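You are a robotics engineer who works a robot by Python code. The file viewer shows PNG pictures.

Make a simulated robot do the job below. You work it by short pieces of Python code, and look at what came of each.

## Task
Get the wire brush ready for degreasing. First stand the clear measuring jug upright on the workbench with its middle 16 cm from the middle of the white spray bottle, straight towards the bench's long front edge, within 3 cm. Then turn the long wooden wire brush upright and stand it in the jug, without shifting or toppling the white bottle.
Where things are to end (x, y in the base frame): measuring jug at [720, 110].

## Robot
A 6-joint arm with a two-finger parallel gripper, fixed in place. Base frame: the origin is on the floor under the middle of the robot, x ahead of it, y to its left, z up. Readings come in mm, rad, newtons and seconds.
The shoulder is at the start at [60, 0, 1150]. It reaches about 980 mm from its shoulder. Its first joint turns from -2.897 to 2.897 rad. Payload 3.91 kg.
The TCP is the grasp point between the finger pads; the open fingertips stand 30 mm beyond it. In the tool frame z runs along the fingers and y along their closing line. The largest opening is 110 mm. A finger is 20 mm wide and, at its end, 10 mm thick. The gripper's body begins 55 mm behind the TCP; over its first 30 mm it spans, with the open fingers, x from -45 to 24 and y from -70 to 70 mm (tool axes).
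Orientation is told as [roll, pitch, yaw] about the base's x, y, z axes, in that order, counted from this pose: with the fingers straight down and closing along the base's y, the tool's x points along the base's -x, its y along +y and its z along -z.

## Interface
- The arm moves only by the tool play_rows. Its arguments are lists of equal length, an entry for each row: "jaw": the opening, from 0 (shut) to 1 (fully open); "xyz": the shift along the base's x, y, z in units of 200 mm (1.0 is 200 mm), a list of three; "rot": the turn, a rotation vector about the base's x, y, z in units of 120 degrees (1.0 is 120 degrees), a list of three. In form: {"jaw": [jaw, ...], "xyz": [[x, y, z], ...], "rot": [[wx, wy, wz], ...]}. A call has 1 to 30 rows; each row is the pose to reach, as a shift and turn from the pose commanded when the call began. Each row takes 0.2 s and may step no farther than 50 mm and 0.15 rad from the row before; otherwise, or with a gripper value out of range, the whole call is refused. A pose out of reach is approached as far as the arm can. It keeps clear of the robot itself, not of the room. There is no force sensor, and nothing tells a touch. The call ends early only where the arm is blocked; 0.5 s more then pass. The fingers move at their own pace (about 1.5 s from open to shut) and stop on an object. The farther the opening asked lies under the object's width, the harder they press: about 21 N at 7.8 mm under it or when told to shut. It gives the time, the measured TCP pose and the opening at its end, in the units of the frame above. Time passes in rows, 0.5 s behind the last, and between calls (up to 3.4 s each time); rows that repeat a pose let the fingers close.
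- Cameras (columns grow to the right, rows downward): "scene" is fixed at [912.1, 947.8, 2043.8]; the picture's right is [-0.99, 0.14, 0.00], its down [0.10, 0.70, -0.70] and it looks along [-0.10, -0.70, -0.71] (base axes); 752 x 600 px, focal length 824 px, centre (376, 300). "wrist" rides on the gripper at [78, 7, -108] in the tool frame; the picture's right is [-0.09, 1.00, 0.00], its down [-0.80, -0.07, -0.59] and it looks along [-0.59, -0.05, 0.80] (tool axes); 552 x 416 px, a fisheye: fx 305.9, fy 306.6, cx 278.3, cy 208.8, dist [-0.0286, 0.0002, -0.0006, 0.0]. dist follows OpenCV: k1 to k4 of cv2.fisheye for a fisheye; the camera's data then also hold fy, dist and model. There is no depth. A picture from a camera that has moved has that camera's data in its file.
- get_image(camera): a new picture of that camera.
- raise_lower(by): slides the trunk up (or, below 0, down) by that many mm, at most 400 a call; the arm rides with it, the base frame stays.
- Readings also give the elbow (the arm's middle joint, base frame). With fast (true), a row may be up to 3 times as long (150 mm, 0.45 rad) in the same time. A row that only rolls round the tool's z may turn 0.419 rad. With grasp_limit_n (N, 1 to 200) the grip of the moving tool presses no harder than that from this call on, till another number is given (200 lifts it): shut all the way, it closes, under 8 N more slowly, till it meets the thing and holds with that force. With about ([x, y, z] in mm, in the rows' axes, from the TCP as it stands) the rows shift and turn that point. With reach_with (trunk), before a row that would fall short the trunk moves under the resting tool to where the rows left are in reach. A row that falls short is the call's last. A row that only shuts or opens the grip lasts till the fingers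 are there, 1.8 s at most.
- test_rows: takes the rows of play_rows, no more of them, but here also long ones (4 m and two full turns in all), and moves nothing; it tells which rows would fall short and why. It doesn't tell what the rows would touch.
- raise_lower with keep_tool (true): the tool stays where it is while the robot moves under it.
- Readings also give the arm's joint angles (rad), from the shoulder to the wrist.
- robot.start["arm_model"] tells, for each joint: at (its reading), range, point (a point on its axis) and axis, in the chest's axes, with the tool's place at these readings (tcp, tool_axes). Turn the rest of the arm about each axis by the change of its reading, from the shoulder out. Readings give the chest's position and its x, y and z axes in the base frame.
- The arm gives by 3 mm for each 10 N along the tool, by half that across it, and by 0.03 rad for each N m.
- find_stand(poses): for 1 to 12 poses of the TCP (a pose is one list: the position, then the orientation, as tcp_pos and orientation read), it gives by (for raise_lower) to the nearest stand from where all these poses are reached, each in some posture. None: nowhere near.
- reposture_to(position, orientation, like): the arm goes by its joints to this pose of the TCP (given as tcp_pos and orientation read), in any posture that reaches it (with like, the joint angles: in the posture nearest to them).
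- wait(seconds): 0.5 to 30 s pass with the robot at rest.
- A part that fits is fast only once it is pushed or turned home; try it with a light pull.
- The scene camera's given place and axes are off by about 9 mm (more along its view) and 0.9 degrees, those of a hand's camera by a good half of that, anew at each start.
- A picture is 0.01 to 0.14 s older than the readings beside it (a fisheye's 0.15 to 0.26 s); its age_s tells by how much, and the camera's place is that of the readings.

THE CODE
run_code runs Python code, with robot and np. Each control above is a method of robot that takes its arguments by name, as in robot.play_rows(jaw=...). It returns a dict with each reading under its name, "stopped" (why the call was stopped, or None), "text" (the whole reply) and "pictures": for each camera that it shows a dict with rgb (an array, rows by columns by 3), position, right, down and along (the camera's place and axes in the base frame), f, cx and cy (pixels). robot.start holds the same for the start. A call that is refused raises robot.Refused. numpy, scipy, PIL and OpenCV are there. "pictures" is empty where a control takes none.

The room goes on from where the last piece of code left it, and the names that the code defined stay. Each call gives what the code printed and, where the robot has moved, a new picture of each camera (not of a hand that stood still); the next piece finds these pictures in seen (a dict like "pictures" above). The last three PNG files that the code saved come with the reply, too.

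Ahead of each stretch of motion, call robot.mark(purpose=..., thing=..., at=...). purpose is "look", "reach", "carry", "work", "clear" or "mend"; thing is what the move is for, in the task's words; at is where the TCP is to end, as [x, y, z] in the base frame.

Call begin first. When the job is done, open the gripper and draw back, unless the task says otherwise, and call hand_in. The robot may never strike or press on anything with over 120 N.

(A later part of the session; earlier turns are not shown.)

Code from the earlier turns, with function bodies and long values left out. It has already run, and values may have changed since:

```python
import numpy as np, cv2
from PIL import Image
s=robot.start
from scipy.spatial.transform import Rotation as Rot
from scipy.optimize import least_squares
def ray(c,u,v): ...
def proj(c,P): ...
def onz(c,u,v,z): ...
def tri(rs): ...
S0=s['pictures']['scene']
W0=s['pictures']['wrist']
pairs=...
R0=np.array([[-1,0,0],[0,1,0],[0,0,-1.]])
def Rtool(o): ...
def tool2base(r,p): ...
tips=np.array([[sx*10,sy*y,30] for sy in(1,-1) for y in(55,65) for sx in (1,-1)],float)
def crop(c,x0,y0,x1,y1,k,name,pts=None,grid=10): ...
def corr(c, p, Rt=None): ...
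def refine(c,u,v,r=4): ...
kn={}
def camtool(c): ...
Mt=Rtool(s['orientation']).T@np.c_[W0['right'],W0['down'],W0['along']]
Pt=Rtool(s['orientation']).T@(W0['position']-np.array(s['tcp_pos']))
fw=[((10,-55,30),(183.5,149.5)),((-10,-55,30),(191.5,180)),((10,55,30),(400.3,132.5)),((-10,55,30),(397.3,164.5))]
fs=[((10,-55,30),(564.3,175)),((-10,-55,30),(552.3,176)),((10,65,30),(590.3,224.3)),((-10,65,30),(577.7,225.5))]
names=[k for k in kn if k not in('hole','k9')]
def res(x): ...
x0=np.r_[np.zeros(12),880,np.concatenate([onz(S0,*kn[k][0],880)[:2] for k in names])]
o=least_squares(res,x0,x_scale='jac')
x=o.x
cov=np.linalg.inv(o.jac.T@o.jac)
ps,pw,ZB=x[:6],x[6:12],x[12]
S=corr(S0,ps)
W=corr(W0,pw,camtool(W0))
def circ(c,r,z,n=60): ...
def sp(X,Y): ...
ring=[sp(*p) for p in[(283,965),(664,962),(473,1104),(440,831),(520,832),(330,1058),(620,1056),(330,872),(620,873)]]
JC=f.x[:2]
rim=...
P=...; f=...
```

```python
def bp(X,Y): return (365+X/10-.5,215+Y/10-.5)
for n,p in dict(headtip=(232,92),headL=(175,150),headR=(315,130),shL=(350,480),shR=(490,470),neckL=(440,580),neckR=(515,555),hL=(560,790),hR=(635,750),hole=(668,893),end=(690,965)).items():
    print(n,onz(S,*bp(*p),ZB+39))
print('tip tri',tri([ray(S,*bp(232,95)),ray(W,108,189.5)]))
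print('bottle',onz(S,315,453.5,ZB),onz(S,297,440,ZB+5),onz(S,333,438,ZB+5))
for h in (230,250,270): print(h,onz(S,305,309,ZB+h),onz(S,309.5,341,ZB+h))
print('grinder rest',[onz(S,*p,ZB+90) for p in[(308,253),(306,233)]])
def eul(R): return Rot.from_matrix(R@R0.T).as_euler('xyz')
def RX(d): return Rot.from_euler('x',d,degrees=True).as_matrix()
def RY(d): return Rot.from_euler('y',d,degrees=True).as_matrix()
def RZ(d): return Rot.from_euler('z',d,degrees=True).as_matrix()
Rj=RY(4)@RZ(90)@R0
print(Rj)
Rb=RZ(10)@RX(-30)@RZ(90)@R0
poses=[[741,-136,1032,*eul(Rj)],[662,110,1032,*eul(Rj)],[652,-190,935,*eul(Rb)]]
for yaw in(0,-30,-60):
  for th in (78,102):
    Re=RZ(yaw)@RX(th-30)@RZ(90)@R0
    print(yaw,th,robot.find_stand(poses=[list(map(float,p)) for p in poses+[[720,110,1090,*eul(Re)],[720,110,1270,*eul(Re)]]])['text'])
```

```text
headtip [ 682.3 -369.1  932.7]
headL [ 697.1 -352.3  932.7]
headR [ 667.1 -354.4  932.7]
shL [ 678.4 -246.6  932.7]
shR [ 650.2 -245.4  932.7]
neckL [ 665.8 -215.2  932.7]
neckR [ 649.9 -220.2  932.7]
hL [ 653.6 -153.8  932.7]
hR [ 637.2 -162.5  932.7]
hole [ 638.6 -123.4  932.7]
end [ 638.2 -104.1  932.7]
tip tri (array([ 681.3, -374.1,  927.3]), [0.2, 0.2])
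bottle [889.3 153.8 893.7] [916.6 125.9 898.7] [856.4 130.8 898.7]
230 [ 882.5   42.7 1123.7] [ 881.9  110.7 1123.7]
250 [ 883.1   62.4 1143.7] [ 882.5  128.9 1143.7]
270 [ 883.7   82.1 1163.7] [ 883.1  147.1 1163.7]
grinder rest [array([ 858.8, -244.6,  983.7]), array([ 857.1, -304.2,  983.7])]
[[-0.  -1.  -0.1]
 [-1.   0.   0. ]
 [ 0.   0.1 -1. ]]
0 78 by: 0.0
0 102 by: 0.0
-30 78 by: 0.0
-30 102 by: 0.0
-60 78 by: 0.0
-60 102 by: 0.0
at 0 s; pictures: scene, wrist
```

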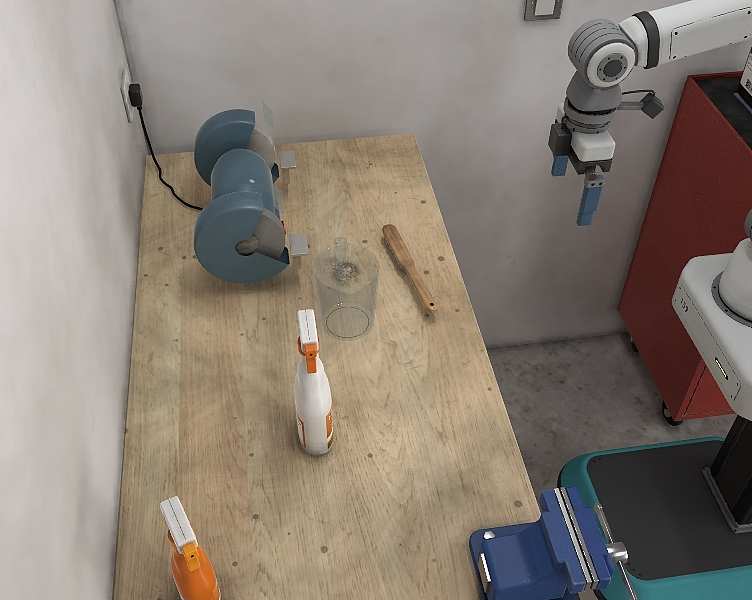

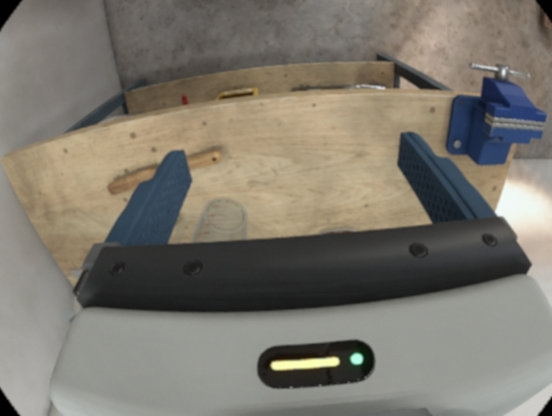

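```python
am=s['arm_model']
def fk(q,chest=np.array([0,0,1150.])):
    p=np.array(am['tcp'],float);R=np.array(am['tool_axes']).T
    for i in (6,5,4,3,1,0):
        Q=Rot.from_rotvec(np.array(am['axis'][i])*(q[i]-am['at'][i])).as_matrix();c=np.array(am['point'][i])
        p=c+Q@(p-c);R=Q@R
    return p+chest,R
idx=[0,1,3,4,5,6]
def ik(p,R,q0):
    def f(v):
        q=np.zeros(7);q[idx]=v;a,B=fk(q);return np.r_[a-p,200*Rot.from_matrix(B@R.T).as_rotvec()]
    o=least_squares(f,np.array(q0)[idx]);q=np.zeros(7);q[idx]=o.x;return q,np.linalg.norm(o.fun)
from scipy.spatial.transform import Slerp
from scipy.interpolate import CubicSpline, PchipInterpolator
cmd={'p':np.array(s['tcp_pos'],float),'R':Rtool(s['orientation']),'j':110.}
def path(wps,vmax=42,wmax=.13,nmin=3,start=None,ease=True):
    # wps: list of (pos,R,jaw mm); smooth curve from the commanded pose through them
    st=start or cmd
    P=np.array([st['p']]+[w[0] for w in wps],float);Rs=[st['R']]+[w[1] for w in wps];J=np.array([st['j']]+[w[2] for w in wps],float)
    rv=np.array([Rot.from_matrix(R@Rs[0].T).as_rotvec() for R in Rs])
    d=np.maximum(np.linalg.norm(np.diff(P,axis=0),axis=1)/vmax,np.linalg.norm(np.diff(rv,axis=0),axis=1)/wmax)+1e-6
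    t=np.r_[0,np.cumsum(d)];F=PchipInterpolator(t,np.c_[P,rv,J])
    tt=np.linspace(0,t[-1],600);V=F(tt)
    ds=np.maximum(np.linalg.norm(np.diff(V[:,:3],axis=0),axis=1)/vmax,np.linalg.norm(np.diff(V[:,3:6],axis=0),axis=1)/wmax)+1e-9
    L=np.r_[0,np.cumsum(ds)]
    n=max(nmin,int(np.ceil(L[-1]+(2.5 if ease else 0))))
    k=np.arange(n)+.5
    v=np.minimum(1,np.minimum(k/2.2,(n-k)/2.8)) if ease else np.ones(n)
    u=np.cumsum(v)/v.sum()*L[-1]
    V=F(np.interp(u,L,tt))
    return [(v[:3],Rot.from_rotvec(v[3:6]).as_matrix()@Rs[0],v[6]) for v in V]
def rows(ps_):
    return dict(jaw=[float(np.clip(j/110,0,1)) for p,R,j in ps_],xyz=[((p-cmd['p'])/200).tolist() for p,R,j in ps_],rot=[(Rot.from_matrix(R@cmd['R'].T).as_rotvec()/np.radians(120)).tolist() for p,R,j in ps_])
last=s
def play(ps_,**kw):
    global last
    r=robot.play_rows(**rows(ps_),**kw);last=r
    cmd['p'],cmd['R'],cmd['j']=np.array(ps_[-1][0],float),ps_[-1][1],ps_[-1][2]
    print(r['text']);print('stopped',r['stopped'],'err',np.array(r['tcp_pos'])-cmd['p'],np.degrees(Rot.from_matrix(Rtool(r['orientation'])@cmd['R'].T).as_rotvec()))
    return r
def sim(ps_,q,every=3):
    for i,(p,R,j) in enumerate(ps_):
        q,e=ik(p,R,q)
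        if i%every==0 or i==len(ps_)-1: print(i,p,np.array2string(q[idx],precision=2),round(e,1),round(j))
    return q
Rj=RY(-4)@RZ(90)@R0
A=path([((700,-120,1150),RY(-4)@RZ(80)@R0,50),((735,-136,1100),Rj,45)])
q=sim(A,s['joint angles']);print(robot.test_rows(**rows(A))['text'])
def st(ps_): return dict(p=ps_[-1][0],R=ps_[-1][1],j=ps_[-1][2])
B=path([((662,110,1040),Rj,0)],start=st(A));q=sim(B,q,10)
C=path([((650,-190,935),Rb,50)],start=st(B));qb=sim(C,q,10)
for yaw in (10,-30,-60):
  for th in(78,102):
    print(yaw,th);Re=RZ(yaw)@RX(th-30)@RZ(90)@R0
    D=path([((660,-170,1050),RZ(10)@RX(-10)@RZ(90)@R0,0),((720,110,1270),Re,0),((720,110,1090),Re,0)],start=st(C));sim(D,qb,5)
```

```text
0 [ 476.1   14.  1305.9] [-0.03  0.02  1.75 -0.    1.36  0.01] 0.0 108
3 [ 525.4  -20.5 1293.1] [ 0.04  0.13  1.66 -0.01  1.32 -0.41] 0.0 91
6 [ 586.1  -58.3 1254.9] [ 0.11  0.29  1.55 -0.    1.25 -0.86] 0.0 74
9 [ 652.1  -95.2 1197. ] [ 0.16  0.5   1.4   0.01  1.18 -1.3 ] 0.0 59
12 [ 719.5 -129.2 1124.1] [ 0.2   0.74  1.18  0.02  1.15 -1.7 ] 0.0 47
14 [ 735. -136. 1100.] [ 0.2   0.81  1.12  0.02  1.14 -1.78] 0.0 45
every row is in reach
0 [ 732.5 -127.4 1097.9] [ 0.19  0.8   1.15  0.01  1.13 -1.77] 0.0 43
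8 [ 662.  110. 1040.] [-0.19  0.68  1.54 -0.02  0.85 -1.38] 0.0 0
0 [ 661.7  102.  1037.2] [-0.18  0.68  1.55 -0.03  0.85 -1.38] 0.0 1
10 [ 650. -190.  935.] [ 0.15  0.85  1.64 -0.88  0.66 -1.19] 0.0 50
10 78
0 [ 650.6 -189.7  944.2] [ 0.16  0.83  1.64 -0.82  0.67 -1.25] 0.0 45
5 [ 671.6 -127.4 1110.9] [ 0.23  0.68  1.34  0.07  1.16 -2.  ] 0.0 0
10 [ 705.3   34.1 1228. ] [ 0.13  0.75  0.98  0.59  1.61 -1.91] 0.0 0
15 [ 720.   110.  1155.2] [ 0.06  0.86  1.06  0.81  1.5  -1.98] 0.0 0
18 [ 720.  110. 1090.] [ 0.06  0.92  1.12  0.82  1.42 -2.07] 0.0 0
10 102
0 [ 650.7 -189.2  944.3] [ 0.16  0.83  1.64 -0.82  0.67 -1.25] 0.0 45
5 [ 669.1 -139.1 1100. ] [ 0.25  0.69  1.35  0.08  1.14 -2.03] 0.0 0
10 [ 695.7  -16.4 1199.6] [ 0.22  0.78  1.04  0.65  1.63 -2.03] 0.0 0
15 [ 720.   110.  1238.8] [ 0.12  0.89  0.98  1.18  1.74 -1.95] 0.0 0
20 [ 720.  110. 1090.] [ 0.12  1.05  1.08  1.15  1.64 -2.19] 0.0 0
-30 78
0 [ 650.6 -189.5  944. ] [ 0.16  0.84  1.64 -0.82  0.67 -1.25] 0.0 45
5 [ 670.5 -132.5 1106.4] [ 0.23  0.65  1.39  0.07  1.07 -1.94] 0.0 0
10 [ 701.    11.5 1215.2] [ 0.15  0.55  1.34  0.6   1.17 -1.69] 0.0 0
15 [ 720.   110.  1193.9] [ 0.04  0.55  1.52  1.    0.9  -1.67] 0.0 0
19 [ 720.  110. 1090.] [ 0.04  0.67  1.61  1.17  0.8  -1.92] 0.0 0
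-30 102
0 [ 650.7 -189.1  944.4] [ 0.16  0.83  1.64 -0.82  0.67 -1.25] 0.0 45
5 [ 669.2 -139.  1100.6] [ 0.25  0.66  1.4   0.1   1.07 -2.  ] 0.0 0
10 [ 693.7  -26.8 1194. ] [ 0.25  0.59  1.37  0.73  1.21 -1.97] 0.0 0
15 [ 718.6  102.4 1266.4] [ 0.12  0.5   1.57  1.43  1.07 -1.99] 0.0 0
20 [ 720.   110.  1097.4] [ 0.1   0.74  1.7   1.68  1.06 -2.4 ] 0.0 0
21 [ 720.  110. 1090.] [ 0.1   0.76  1.7   1.69  1.07 -2.42] 0.0 0
-60 78
0 [ 650.7 -189.1  944.4] [ 0.16  0.83  1.63 -0.81  0.67 -1.26] 0.0 45
5 [ 671.4 -129.8 1110.9] [ 0.23  0.64  1.41  0.08  1.05 -1.9 ] 0.0 0
10 [ 696.4  -13.6 1202.3] [ 0.15  0.49  1.47  0.5   0.96 -1.53] 0.0 0
15 [ 718.8  103.2 1266.8] [-0.05  0.35  1.61  0.73  0.54 -1.02] 0.0 0
20 [ 720.   110.  1097.4] [-0.06  0.55  1.81  1.58  0.34 -1.9 ] 0.0 0
21 [ 720.  110. 1090.] [-0.06  0.56  1.81  1.62  0.34 -1.95] 0.0 0
-60 102
0 [ 650.7 -188.9  944.4] [ 0.16  0.83  1.63 -0.81  0.67 -1.26] 0.0 46
5 [ 669.4 -138.6 1101.6] [ 0.25  0.65  1.41  0.1   1.04 -1.97] 0.0 0
10 [ 691.2  -40.5 1186.5] [ 0.24  0.51  1.52  0.7   0.98 -1.9 ] 0.0 0
15 [ 711.2   62.2 1247. ] [ 0.1   0.37  1.76  1.46  0.66 -1.99] 0.0 0
20 [ 720.   110.  1157.3] [-0.03  0.51  1.95  2.35  0.69 -2.64] 0.0 0
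23 [ 720.  110. 1090.] [-0.03  0.63  1.96  2.45  0.8  -2.79] 0.0 0
at 0 s; pictures: scene, wrist
```

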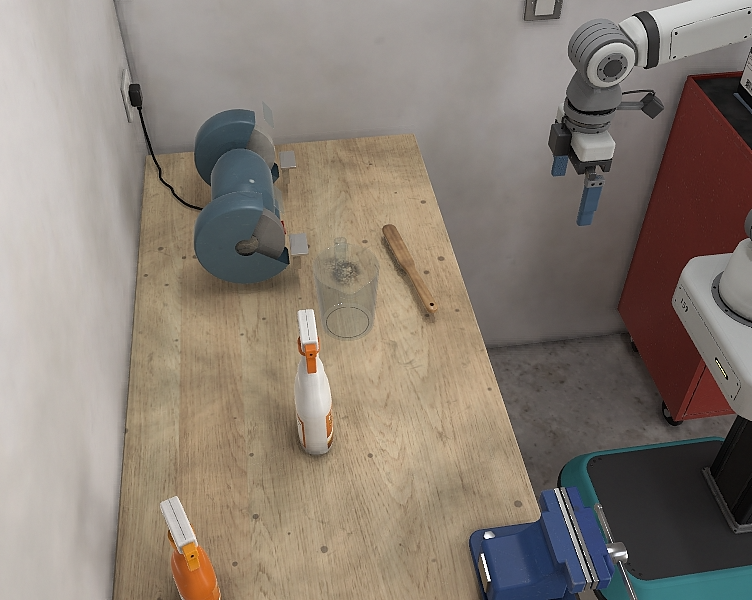

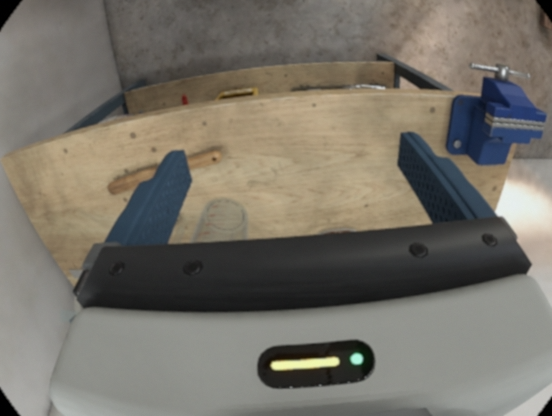

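```python
robot.mark(purpose='reach',thing='clear measuring jug',at=[741,-136,1032])
A=path([((700,-120,1160),RY(-4)@RZ(80)@R0,50),((736,-136,1100),Rj,40)])
r1=play(A)
```

```text
clock: 3.5
tcp_pos: [735.7, -137.1, 1099.9]
orientation: [-0.066, -0.007, 1.568]
grip_width: 39.7
joint angles: [0.206, 0.81, 0.0, 1.117, 0.019, 1.15, -1.78]
elbow: [367.4, -65.4, 1399.4]
joints allow a turn about the tool's z of: [4.712, -1.222]
trunk travel left (down, up): [-575.0, 35.0]
chest position: [0.2, -0.1, 1150.0]
chest axes: [[1.0, -0.0002, 0.0], [0.0002, 1.0, 0.0], [0.0, 0.0, 1.0]]
stopped None err [-0.3 -1.1 -0.1] [ 0.4  0.2 -0.2]
at 4 s; pictures: scene, wrist
```

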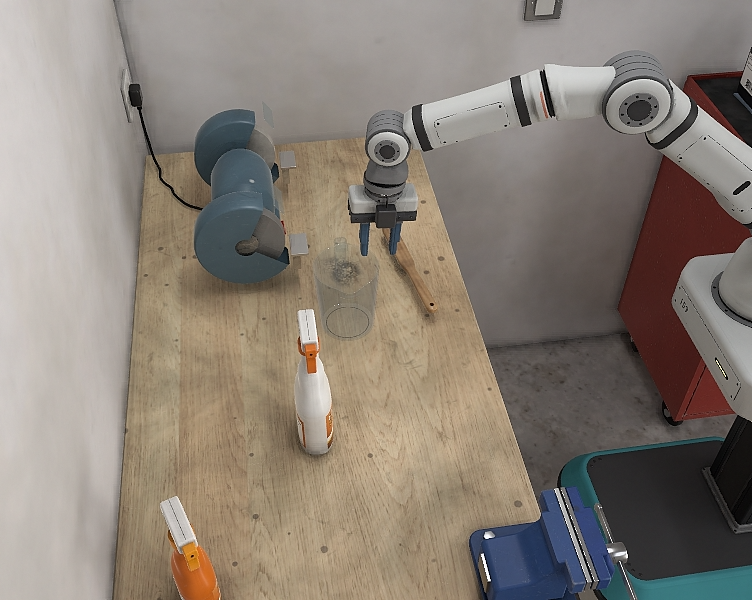

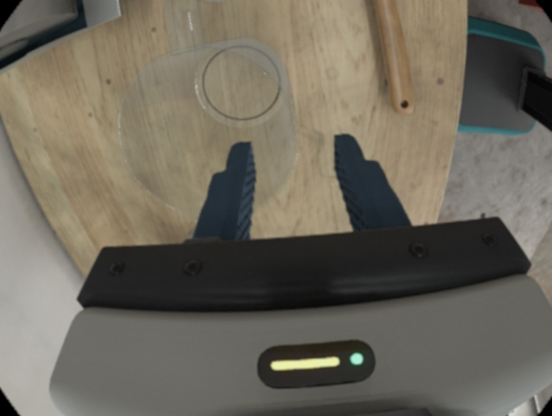

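```python
def CW(c): return corr(c,pw,camtool(c))
def CS(c): return corr(c,ps)
W1r=seen['wrist'];S1r=seen['scene'];W1=CW(W1r);S1=CS(S1r)
jug=np.r_[circ(JC,40.7,ZB+2,30),circ(JC,60,ZB+148,60)]
tp=np.array([[sx*10,sy*y,30] for sy in(1,-1) for y in(20,30) for sx in (1,-1)],float)
crop(W1,90,0,430,250,4,'a.png',proj(W1,np.r_[jug,tool2base(r1,tp),[[639.3,-121.1,934.5]]]),grid=20)
crop(W1,90,0,430,250,4,'b.png',grid=20)
crop(S1,300,180,450,350,7,'c.png',proj(S1,np.r_[jug,tool2base(r1,tp)]))
```

```text
at 4 s; pictures: a.png, b.png, c.png
```

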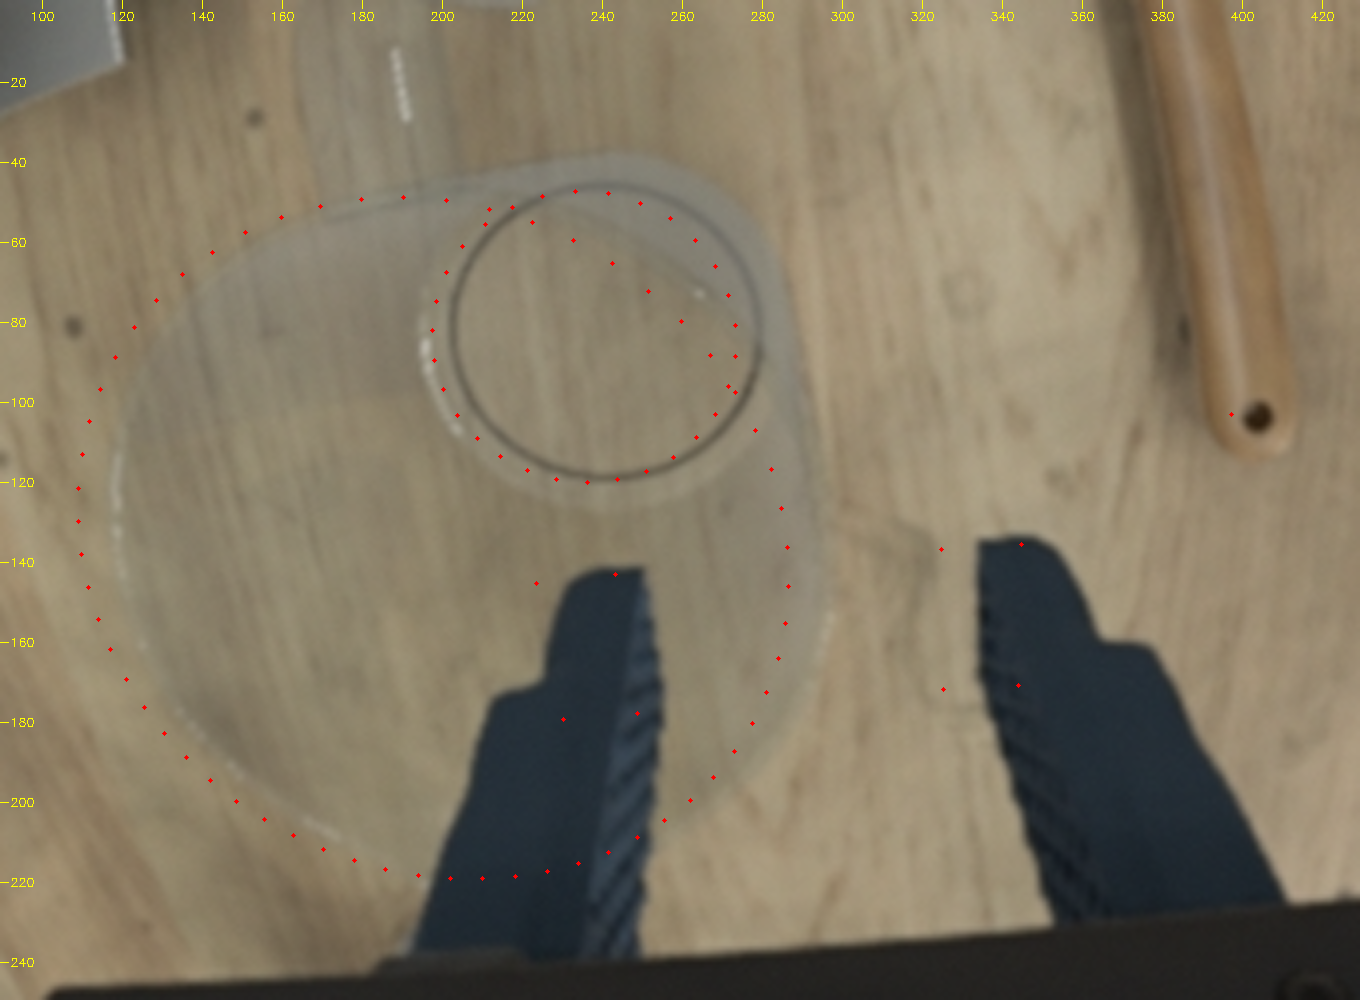

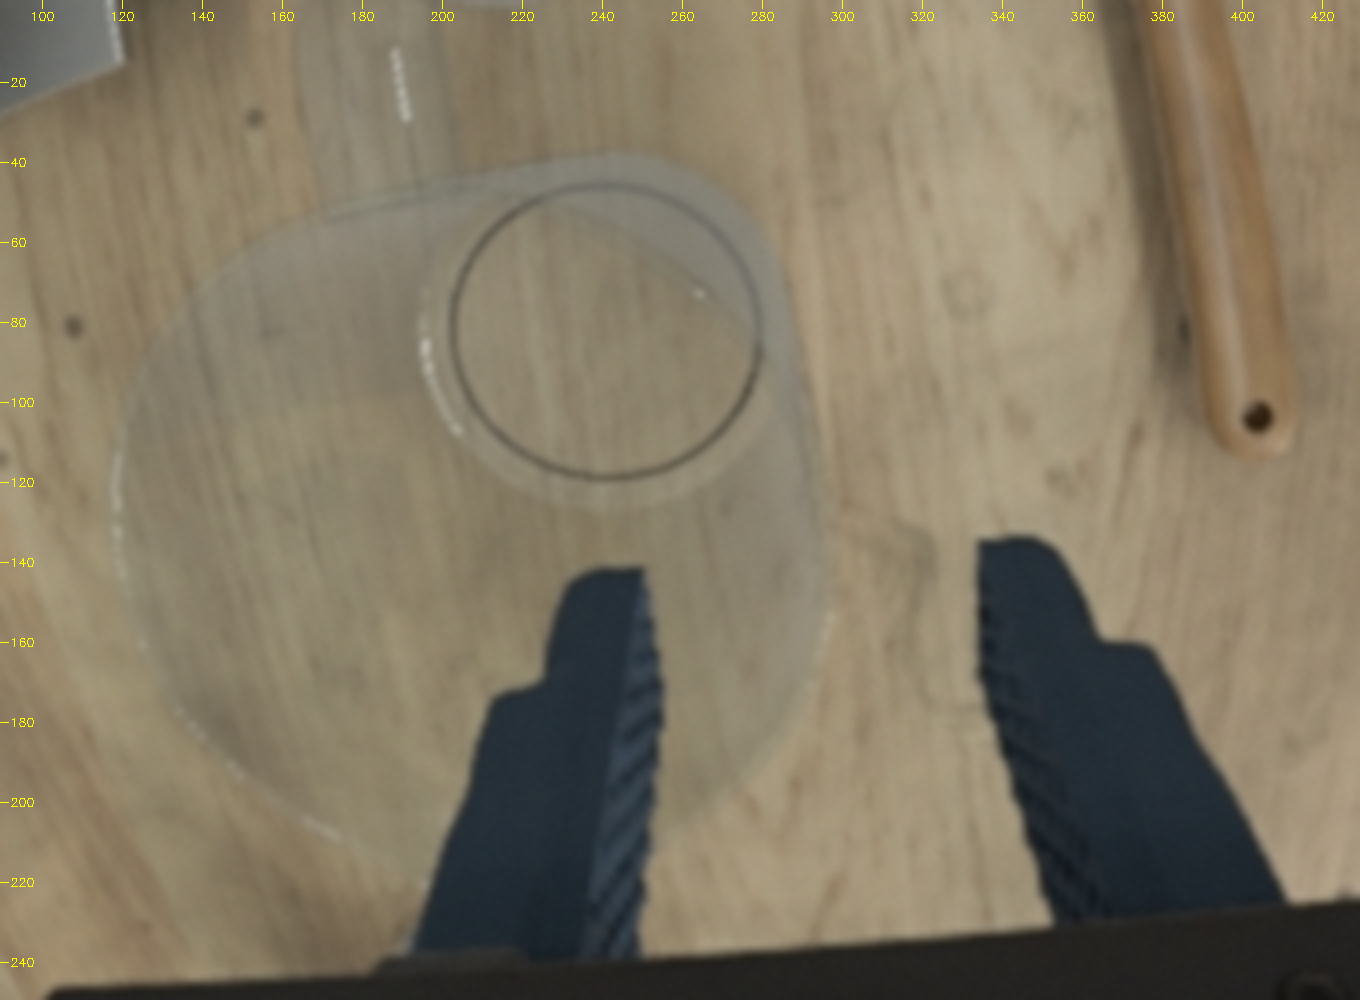

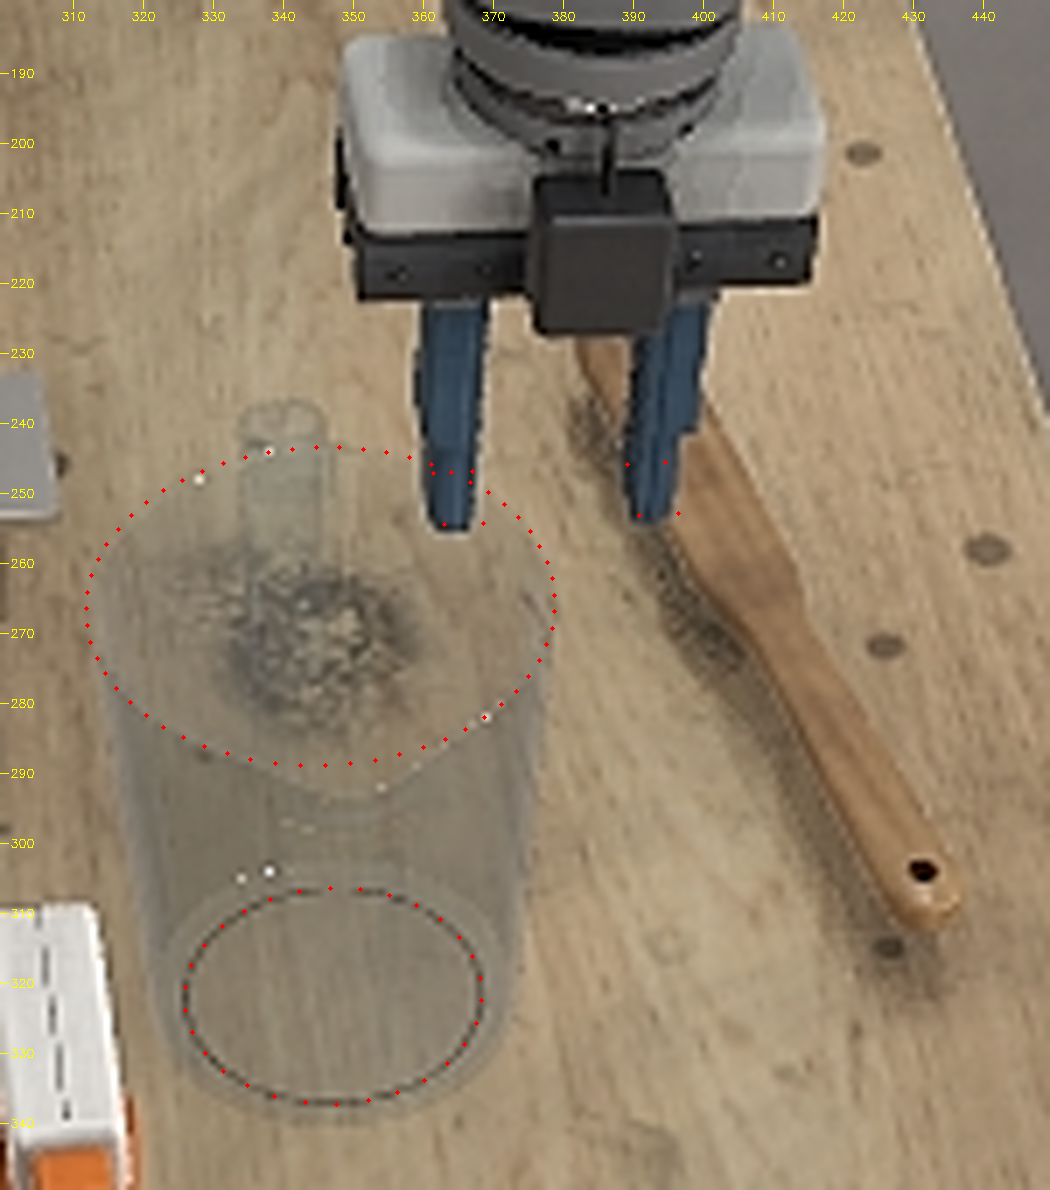

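```python
Rt=Rtool(r1['orientation'])
print(Rt.T@(W1r['position']-np.array(r1['tcp_pos'])),Pt)
print(np.array2string(Rt.T@np.c_[W1r['right'],W1r['down'],W1r['along']],precision=4));print(np.array2string(Mt,precision=4))
print({k:v for k,v in W1r.items() if k!='rgb'})
print({k:v for k,v in S1r.items() if k!='rgb'})
w=robot.get_image(camera='wrist');print(w['text']);print({k:v for k,v in w['pictures']['wrist'].items() if k!='rgb'})
```

```text
[  79.9    8.1 -109.2] [  78.8    3.7 -108.7]
[[-0.0863 -0.8024 -0.5906]
 [ 0.9962 -0.0693 -0.0512]
 [ 0.0001 -0.5927  0.8054]]
[[-0.0853 -0.801  -0.5925]
 [ 0.9964 -0.0695 -0.0494]
 [-0.0016 -0.5945  0.804 ]]
{'position': array([ 720.2, -217.7, 1207.8]), 'right': array([-1. ,  0.1, -0.1]), 'down': array([0. , 0.8, 0.6]), 'along': array([ 0.1,  0.6, -0.8]), 'f': 305.9, 'cx': 278.3, 'cy': 208.8, 'fy': 306.6, 'dist': array([-0.,  0., -0.,  0.]), 'model': 'fisheye', 'age_s': 0.157}
{'position': array([ 912.1,  947.8, 2043.8]), 'right': array([-1. ,  0.1,  0. ]), 'down': array([ 0.1,  0.7, -0.7]), 'along': array([-0.1, -0.7, -0.7]), 'f': 824.2, 'cx': 376.0, 'cy': 300.0, 'age_s': 0.098}
taken
{'position': array([ 720.2, -217.7, 1207.8]), 'right': array([-1. ,  0.1, -0.1]), 'down': array([0. , 0.8, 0.6]), 'along': array([ 0.1,  0.6, -0.8]), 'f': 305.9, 'cx': 278.3, 'cy': 208.8, 'fy': 306.6, 'dist': array([-0.,  0., -0.,  0.]), 'model': 'fisheye', 'age_s': 0.157}
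at 4 s; pictures: none, as the robot has not moved
```

```python
for uv in[(153,29),(107.5,81),(89,114),(385.5,82)]:
    P=onz(W1,*uv,ZB);print(uv,P,proj(S,P),refine(S0,*proj(S,P)[0],3),refine(W1r,*uv))
```

```text
(153, 29) [ 878.7 -214.3  893.7] [[301.9 298.2]] (np.float64(299.67957427655335), np.float64(297.91178964308284)) (np.float64(153.19290452737243), np.float64(28.995428206124103))
(107.5, 81) [ 953.2 -169.1  893.7] [[265.3 318.6]] (np.float64(263.522067796925), np.float64(318.2910360478718)) (np.float64(108.0310452071648), np.float64(81.24775390959678))
(89, 114) [ 997.6 -133.8  893.7] [[242.8 334.5]] (np.float64(242.71724312220198), np.float64(333.9347498626216)) (np.float64(90.15949382964828), np.float64(114.088861749111))
(385.5, 82) [ 640.8 -131.4  893.7] [[428.3 315.2]] (np.float64(426.71487883207607), np.float64(314.93921367093657)) (np.float64(385.4456604978212), np.float64(82.46150808708576))
at 4 s; pictures: none, as the robot has not moved
```

```python
Mn=Rot.from_matrix([Mt,Rt.T@np.c_[W1r['right'],W1r['down'],W1r['along']]]).mean().as_matrix()
Pn=np.array([78.5,6.5,-108.4])
def wcam(c,r,pw,dv=np.zeros(6)):
    R=Rot.from_rotvec(dv[3:]).as_matrix()@Rtool(r['orientation']);p=np.array(r['tcp_pos'])+dv[:3]
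    M=R@Rot.from_rotvec(pw[3:]).as_matrix()@Mn
    d=dict(c);d['position']=p+R@(Pn+pw[:3]);d['right'],d['down'],d['along']=M.T;d['R']=R;d['p']=p
    return d
views=[(W0,s),(W1r,r1)]
obs={k:{'S':kn[k][0],0:kn[k][1]} for k in names}
obs['a']={'S':(299.7,297.9),1:(153.2,29.)};obs['b']={'S':(263.5,318.3),1:(108,81.2)};obs['c']={'S':(242.7,333.9),1:(89.5,114.1)};obs['d']={'S':(426.7,314.9),1:(385.8,82.4)}
hole={'S':kn['hole'][0],0:kn['hole'][1],1:(404,103.6)}
fW={0:fw,1:[((10,-19.9,30),(250.5,141.8)),((10,19.9,30),(334,134.3))]}
fS={0:fs,1:[((-10,-24.9,30),(364,255.5)),((-10,24.9,30),(392,254.3))]}
def q4(X,Y): return (90+X/4-.5,Y/4-.5)
ringW=[q4(*p) for p in[(453,330),(760,330),(607,185),(607,479),(500,226),(715,228),(497,433),(716,434)]]
rimW=[q4(*p) for p in[(118,500),(142,640),(235,770),(320,828),(830,620),(700,293),(400,197),(190,295),(790,720)]]
def circres(c,uvs,C,r,z):
    P=np.array([onz(c,*p,z) for p in uvs]);return np.hypot(*(P[:,:2]-C).T)-r
ok=list(obs)
def unpack(x):
    n=len(views);return x[:6],x[6:12],x[12],x[13:16],x[16:21],x[21:21+6*n].reshape(-1,6),x[21+6*n:].reshape(-1,2)
def res2(x):
    ps,pw,z,H,J,dv,K=unpack(x);cams={'S':corr(S0,ps)}
    for i,(c,r) in enumerate(views): cams[i]=wcam(c,r,pw,dv[i])
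    r=list(ps[:3]/6)+list(ps[3:]/np.radians(.55))+list(pw[:3]/4)+list(pw[3:]/np.radians(.35))
    r+=list(dv[:,:3].ravel()/.7)+list(dv[:,3:].ravel()/.003)
    for k,P in zip(ok,K):
        for v,uv in obs[k].items(): r+=list((proj(cams[v],[*P,z])[0]-uv)/.4)
    for v,uv in hole.items(): r+=list((proj(cams[v],H)[0]-uv)/.5)
    for v in fW:
        for p,uv in fW[v]: r+=list((proj(cams[v],cams[v]['p']+cams[v]['R']@p)[0]-uv)/1.)
    for v in fS:
        for p,uv in fS[v]: r+=list((proj(cams['S'],cams[v]['p']+cams[v]['R']@p)[0]-uv)/.7)
    r+=list(circres(cams['S'],ring,J[:2],J[2],z+1)/1.)+list(circres(cams[1],ringW,J[:2],J[2],z+1)/.7)
    r+=list(circres(cams['S'],rim,J[:2],J[3],z+J[4])/1.5)+list(circres(cams[1],rimW,J[:2],J[3],z+J[4])/1.)
    return np.array(r)
x0=np.r_[ps,pw,ZB,639,-121,934,798,-136,40,60,148,np.zeros(12),np.concatenate([onz(S,*obs[k]['S'],ZB)[:2] for k in ok])]
o=least_squares(res2,x0,x_scale='jac');ps,pw,ZB,H,J,dv,K=unpack(o.x)
sd=np.sqrt(np.diag(np.linalg.inv(o.jac.T@o.jac)))
print(ps[:3],np.degrees(ps[3:]),pw[:3],np.degrees(pw[3:]),'ZB',ZB,sd[12],'H',H,sd[13:16],'J',J,sd[16:21],dv[:,:3],np.degrees(dv[:,3:]));print(o.fun)
S=corr(S0,ps);W1=wcam(W1r,r1,pw,dv[1]);JC=J[:2]
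print([onz(W1,*q4(*p),H[2]-4) for p in[(1140,10),(1215,10),(1170,200),(1262,200),(1203,400),(1298,400),(1258,460)]])
```

```text
[-1.2 -6.9 -4.8] [-0.2  0.3 -0.6] [-8.8 -8.6  1.8] [-0.2 -0.5  0.3] ZB 897.0424946255637 1.3150308430795803 H [ 637.  -119.7  937.9] [0.9 0.9 1.4] J [ 795.1 -135.6   40.4   59.1  145.4] [0.8 0.9 0.2 0.4 0.8] [[-0.3 -0.1  0.1]
 [ 0.3  0.2 -0. ]] [[-0.1 -0.   0.1]
 [ 0.   0.1 -0.1]]
[-0.2 -1.2 -0.8 -0.3  0.5 -1.2 -2.2 -2.1  0.5 -0.6 -1.5  0.8 -0.4 -0.1  0.1  0.4  0.3 -0.  -0.3 -0.3  0.3  0.1  0.9 -0.3 -0.1 -0.   0.  -0.1  0.1
  0.  -0.   0.2 -0.1  0.  -0.  -0.1  0.2  0.2 -0.3  0.3 -0.1  0.1 -0.1 -0.2 -0.   0.1 -0.  -0.  -0.1 -0.1  0.1 -0.1  0.5 -0.2  0.1  0.6  0.2  0.6
 -0.2 -0.2  0.6  0.4 -0.5 -0.1 -1.2  0.3  1.1 -0.5 -2.1  1.2  1.3 -0.2  0.4 -0.5  0.  -0.4 -0.4  0.1  0.2 -0.9  1.   1.7 -0.4 -0.6 -1.   1.5  1.
 -1.2 -1.1 -0.   0.4 -0.2 -0.3 -0.   0.2  0.1 -0.9  0.3  0.4 -0.8  0.3 -1.1  0.5 -0.6  0.3 -0.6 -0.8  0.4  0.5  1.1 -0.3 -0.4  0.2  0.5 -0.  -0.4
  1.  -0.4 -0.8 -0.   0.5 -0.7  1.1  1.2 -0.   1.1  0.7 -0.2  0.  -1.3 -0.3  0.2  0.   0.2 -0.5 -0.7  0.3 -0.3]
[array([ 664.2, -214.6,  933.9]), array([ 647.2, -215.8,  933.9]), array([ 658.6, -170.4,  933.9]), array([ 636.6, -171.6,  933.9]), array([ 649.6, -122.2,  933.9]), array([ 625.3, -123. ,  933.9]), array([ 634.6, -107.2,  933.9])]
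at 4 s; pictures: none, as the robot has not moved
```

```python
robot.mark(purpose='reach',thing='clear measuring jug',at=[737.5,-135,1034])
pg=np.array([737.6,-135,1034.])
A=path([(pg,Rj,26)],vmax=28)
r2=play(A+[(pg,Rj,0)])
```

```text
clock: 5.8
tcp_pos: [736.4, -134.7, 1033.6]
orientation: [-0.073, -0.003, 1.572]
grip_width: 4.8
joint angles: [0.202, 0.873, 0.0, 1.183, 0.023, 1.016, -1.787]
elbow: [385.3, -66.7, 1377.0]
joints allow a turn about the tool's z of: [4.712, -1.222]
trunk travel left (down, up): [-575.0, 35.0]
chest position: [0.4, -0.1, 1149.9]
chest axes: [[1.0, -0.0002, -0.0003], [0.0002, 1.0, 0.0], [0.0003, 0.0, 1.0]]
stopped None err [-1.2  0.3 -0.4] [ 0.2 -0.2  0.1]
at 6 s; pictures: scene, wrist
```

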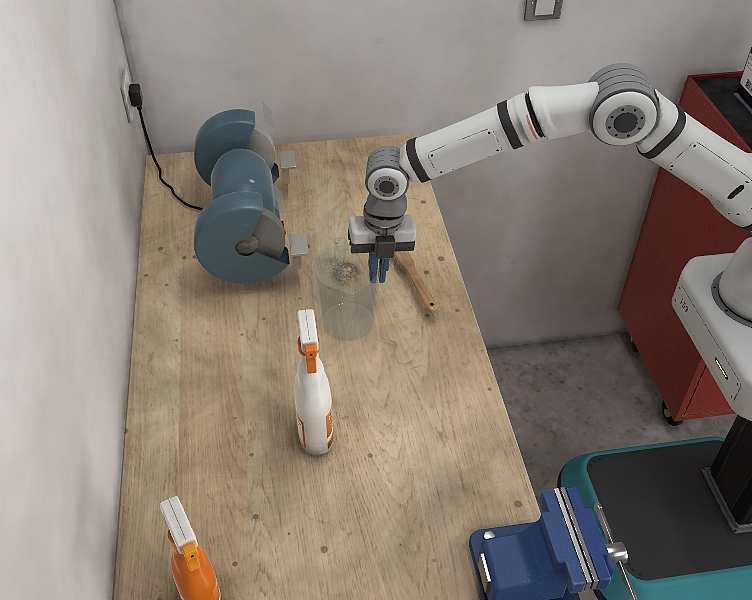

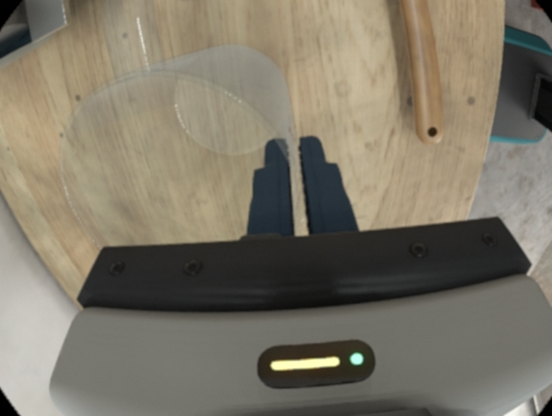

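```python
W2r=seen['wrist'];W2=wcam(W2r,r2,pw);S2=CS(seen['scene'])
jug=np.r_[circ(JC,47,ZB+4,30),circ(JC,59.1,ZB+145.4,60)]
crop(W2,40,0,460,260,3,'a.png',proj(W2,np.r_[jug,[H]]),grid=20)
crop(S2,300,210,420,350,8,'b.png',proj(S2,jug))
print(robot.get_image(camera='wrist')['text'])
```

```text
taken
at 6 s; pictures: a.png, b.png
```

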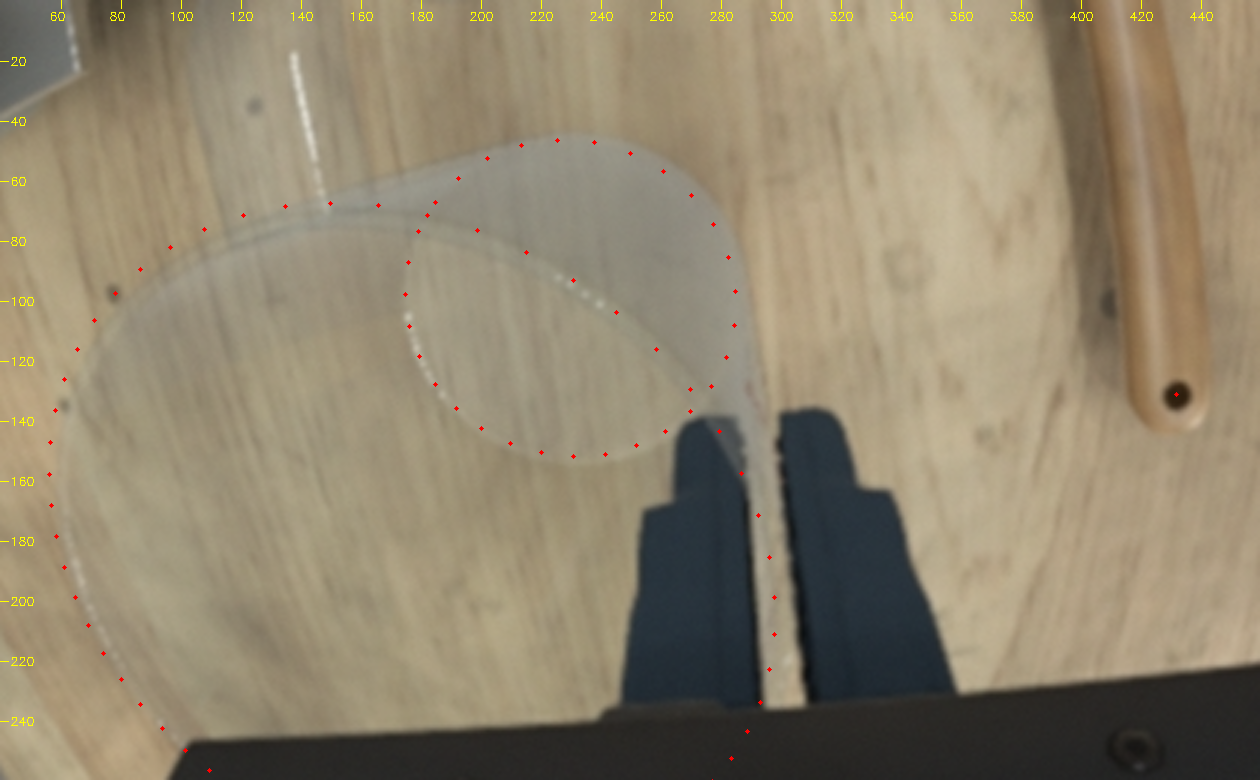

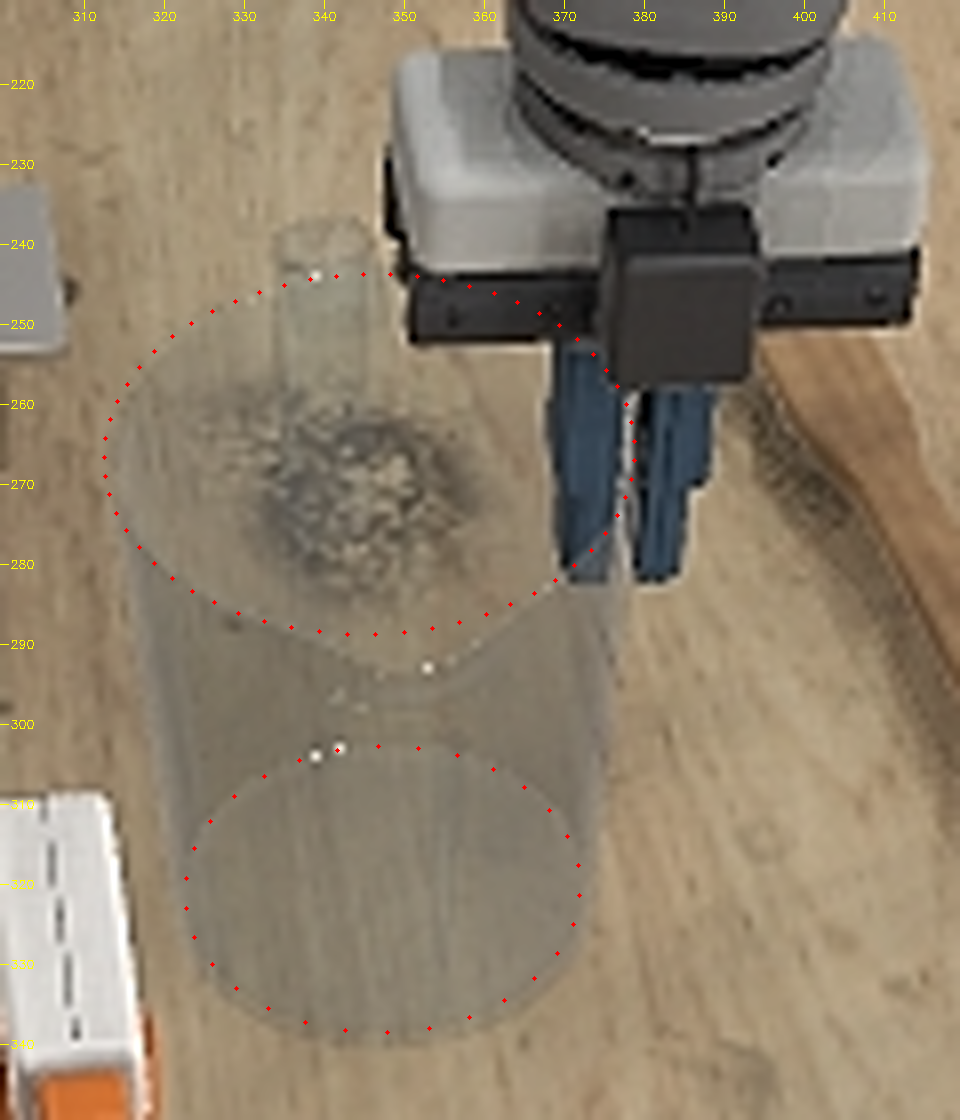

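```python
print('bottle',onz(S,315,453.5,ZB),onz(S,297,440,ZB+5),onz(S,333,438,ZB+5))
pt=np.array([663.8,110.3,1034.])
robot.mark(purpose='carry',thing='clear measuring jug',at=pt.tolist())
A=path([(pg+[-3,6,28],Rj,0),((700,-15,1080),Rj,0),(pt+[2,-8,30],Rj,0),(pt+[0,0,6],Rj,0)],vmax=32)
A+=[(pt+[0,0,2.5],Rj,0),(pt,Rj,0)]
for p,R,j in A: print(p)
r3=play(A)
```

```text
bottle [886.4 153.5 897. ] [913.4 125.7 902. ] [853.7 130.7 902. ]
[ 737.1 -134.4 1041.1]
[ 734.7 -129.2 1061.7]
[ 725.3 -101.4 1072.3]
[ 716.4  -71.4 1076.8]
[ 707.7  -41.2 1079.3]
[ 698.8  -10.9 1080. ]
[ 689.8   19.3 1079. ]
[ 680.9   49.5 1076.5]
[ 672.1   79.5 1071.8]
[ 665.3  104.3 1061.6]
[ 664.1  109.2 1045.5]
[ 663.8  110.3 1040. ]
[ 663.8  110.3 1036.5]
[ 663.8  110.3 1034. ]
clock: 8.9
tcp_pos: [662.5, 109.0, 1032.5]
orientation: [-0.069, -0.003, 1.573]
grip_width: 4.7
joint angles: [-0.183, 0.686, 0.0, 1.545, -0.014, 0.843, -1.381]
elbow: [338.4, 51.7, 1437.0]
joints allow a turn about the tool's z of: [4.363, -1.571]
trunk travel left (down, up): [-575.0, 35.0]
chest position: [0.5, -0.0, 1149.9]
chest axes: [[1.0, -0.0001, -0.0003], [0.0001, 1.0, -0.0001], [0.0003, 0.0001, 1.0]]
stopped None err [-1.3 -1.3 -1.5] [0.2 0.  0.1]
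at 9 s; pictures: scene, wrist
```

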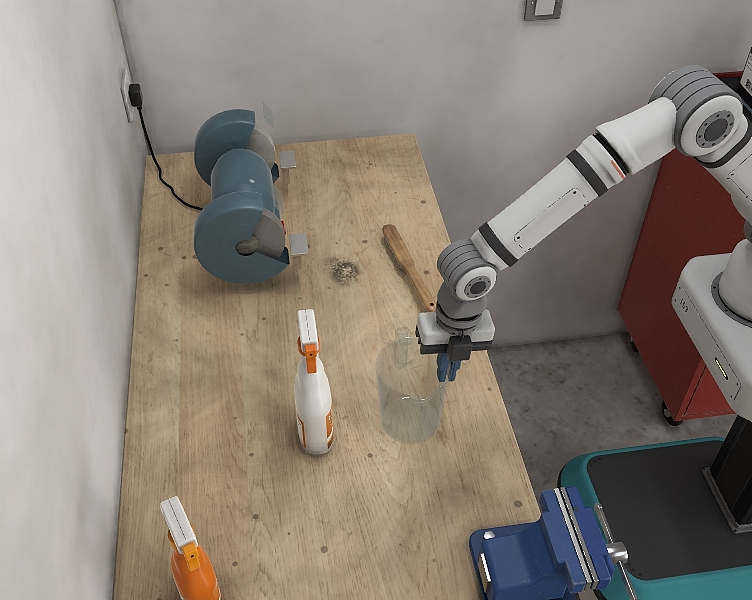

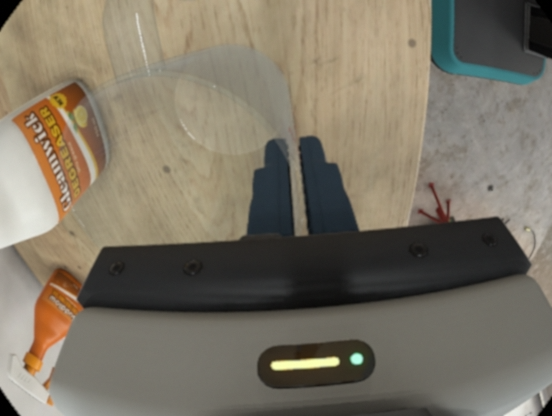

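```python
W3r=seen['wrist'];W3=wcam(W3r,r3,pw);S3=CS(seen['scene'])
jug=np.r_[circ((720,110),47,ZB+4,30),circ((720,110),59.1,ZB+145.4,60)]
crop(S3,280,295,480,470,6,'a.png',proj(S3,jug))
for n,p in dict(headtip=(232,92),headL=(175,150),headR=(315,130),shL=(350,480),shR=(490,470),neckL=(440,580),neckR=(515,555),hole=(668,893),end=(690,965)).items():
    print(n,onz(S,*bp(*p),ZB+38))
Wa=wcam(W0,s,pw,dv[0])
print('tip',tri([ray(S,*bp(232,95)),ray(Wa,108,189.5)]))
def q3(X,Y): return (40+X/3-.5,Y/3-.5)
E=np.array([onz(W2,*q3(*p),930) for p in[(1089,10),(1158,10),(1116,200),(1199,200),(1127,370),(1212,370)]]);print(E,(E[::2]+E[1::2])/2)
E=np.array([onz(W1,*q4(*p),930) for p in[(1140,10),(1215,10),(1170,200),(1262,200),(1203,400),(1298,400)]]);print(E,(E[::2]+E[1::2])/2)
crop(S3,370,215,450,325,10,'b.png')
```

```text
headtip [ 679.7 -366.6  935. ]
headL [ 694.4 -349.9  935. ]
headR [ 664.7 -351.9  935. ]
shL [ 676.  -244.9  935. ]
shR [ 648.  -243.6  935. ]
neckL [ 663.6 -213.7  935. ]
neckR [ 647.7 -218.6  935. ]
hole [ 636.6 -122.4  935. ]
end [ 636.3 -103.2  935. ]
tip (array([ 678.8, -370.9,  930.2]), [0.3, 0.3])
[[ 661.7 -212.5  930. ]
 [ 644.6 -214.7  930. ]
 [ 654.8 -166.5  930. ]
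 [ 632.7 -168.4  930. ]
 [ 648.5 -122.6  930. ]
 [ 623.9 -123.6  930. ]] [[ 653.2 -213.6  930. ]
 [ 643.7 -167.5  930. ]
 [ 636.2 -123.1  930. ]]
[[ 663.3 -214.7  930. ]
 [ 646.  -215.9  930. ]
 [ 657.5 -169.9  930. ]
 [ 635.3 -171.1  930. ]
 [ 648.5 -121.   930. ]
 [ 623.7 -121.8  930. ]] [[ 654.6 -215.3  930. ]
 [ 646.4 -170.5  930. ]
 [ 636.1 -121.4  930. ]]
at 9 s; pictures: a.png, b.png
```

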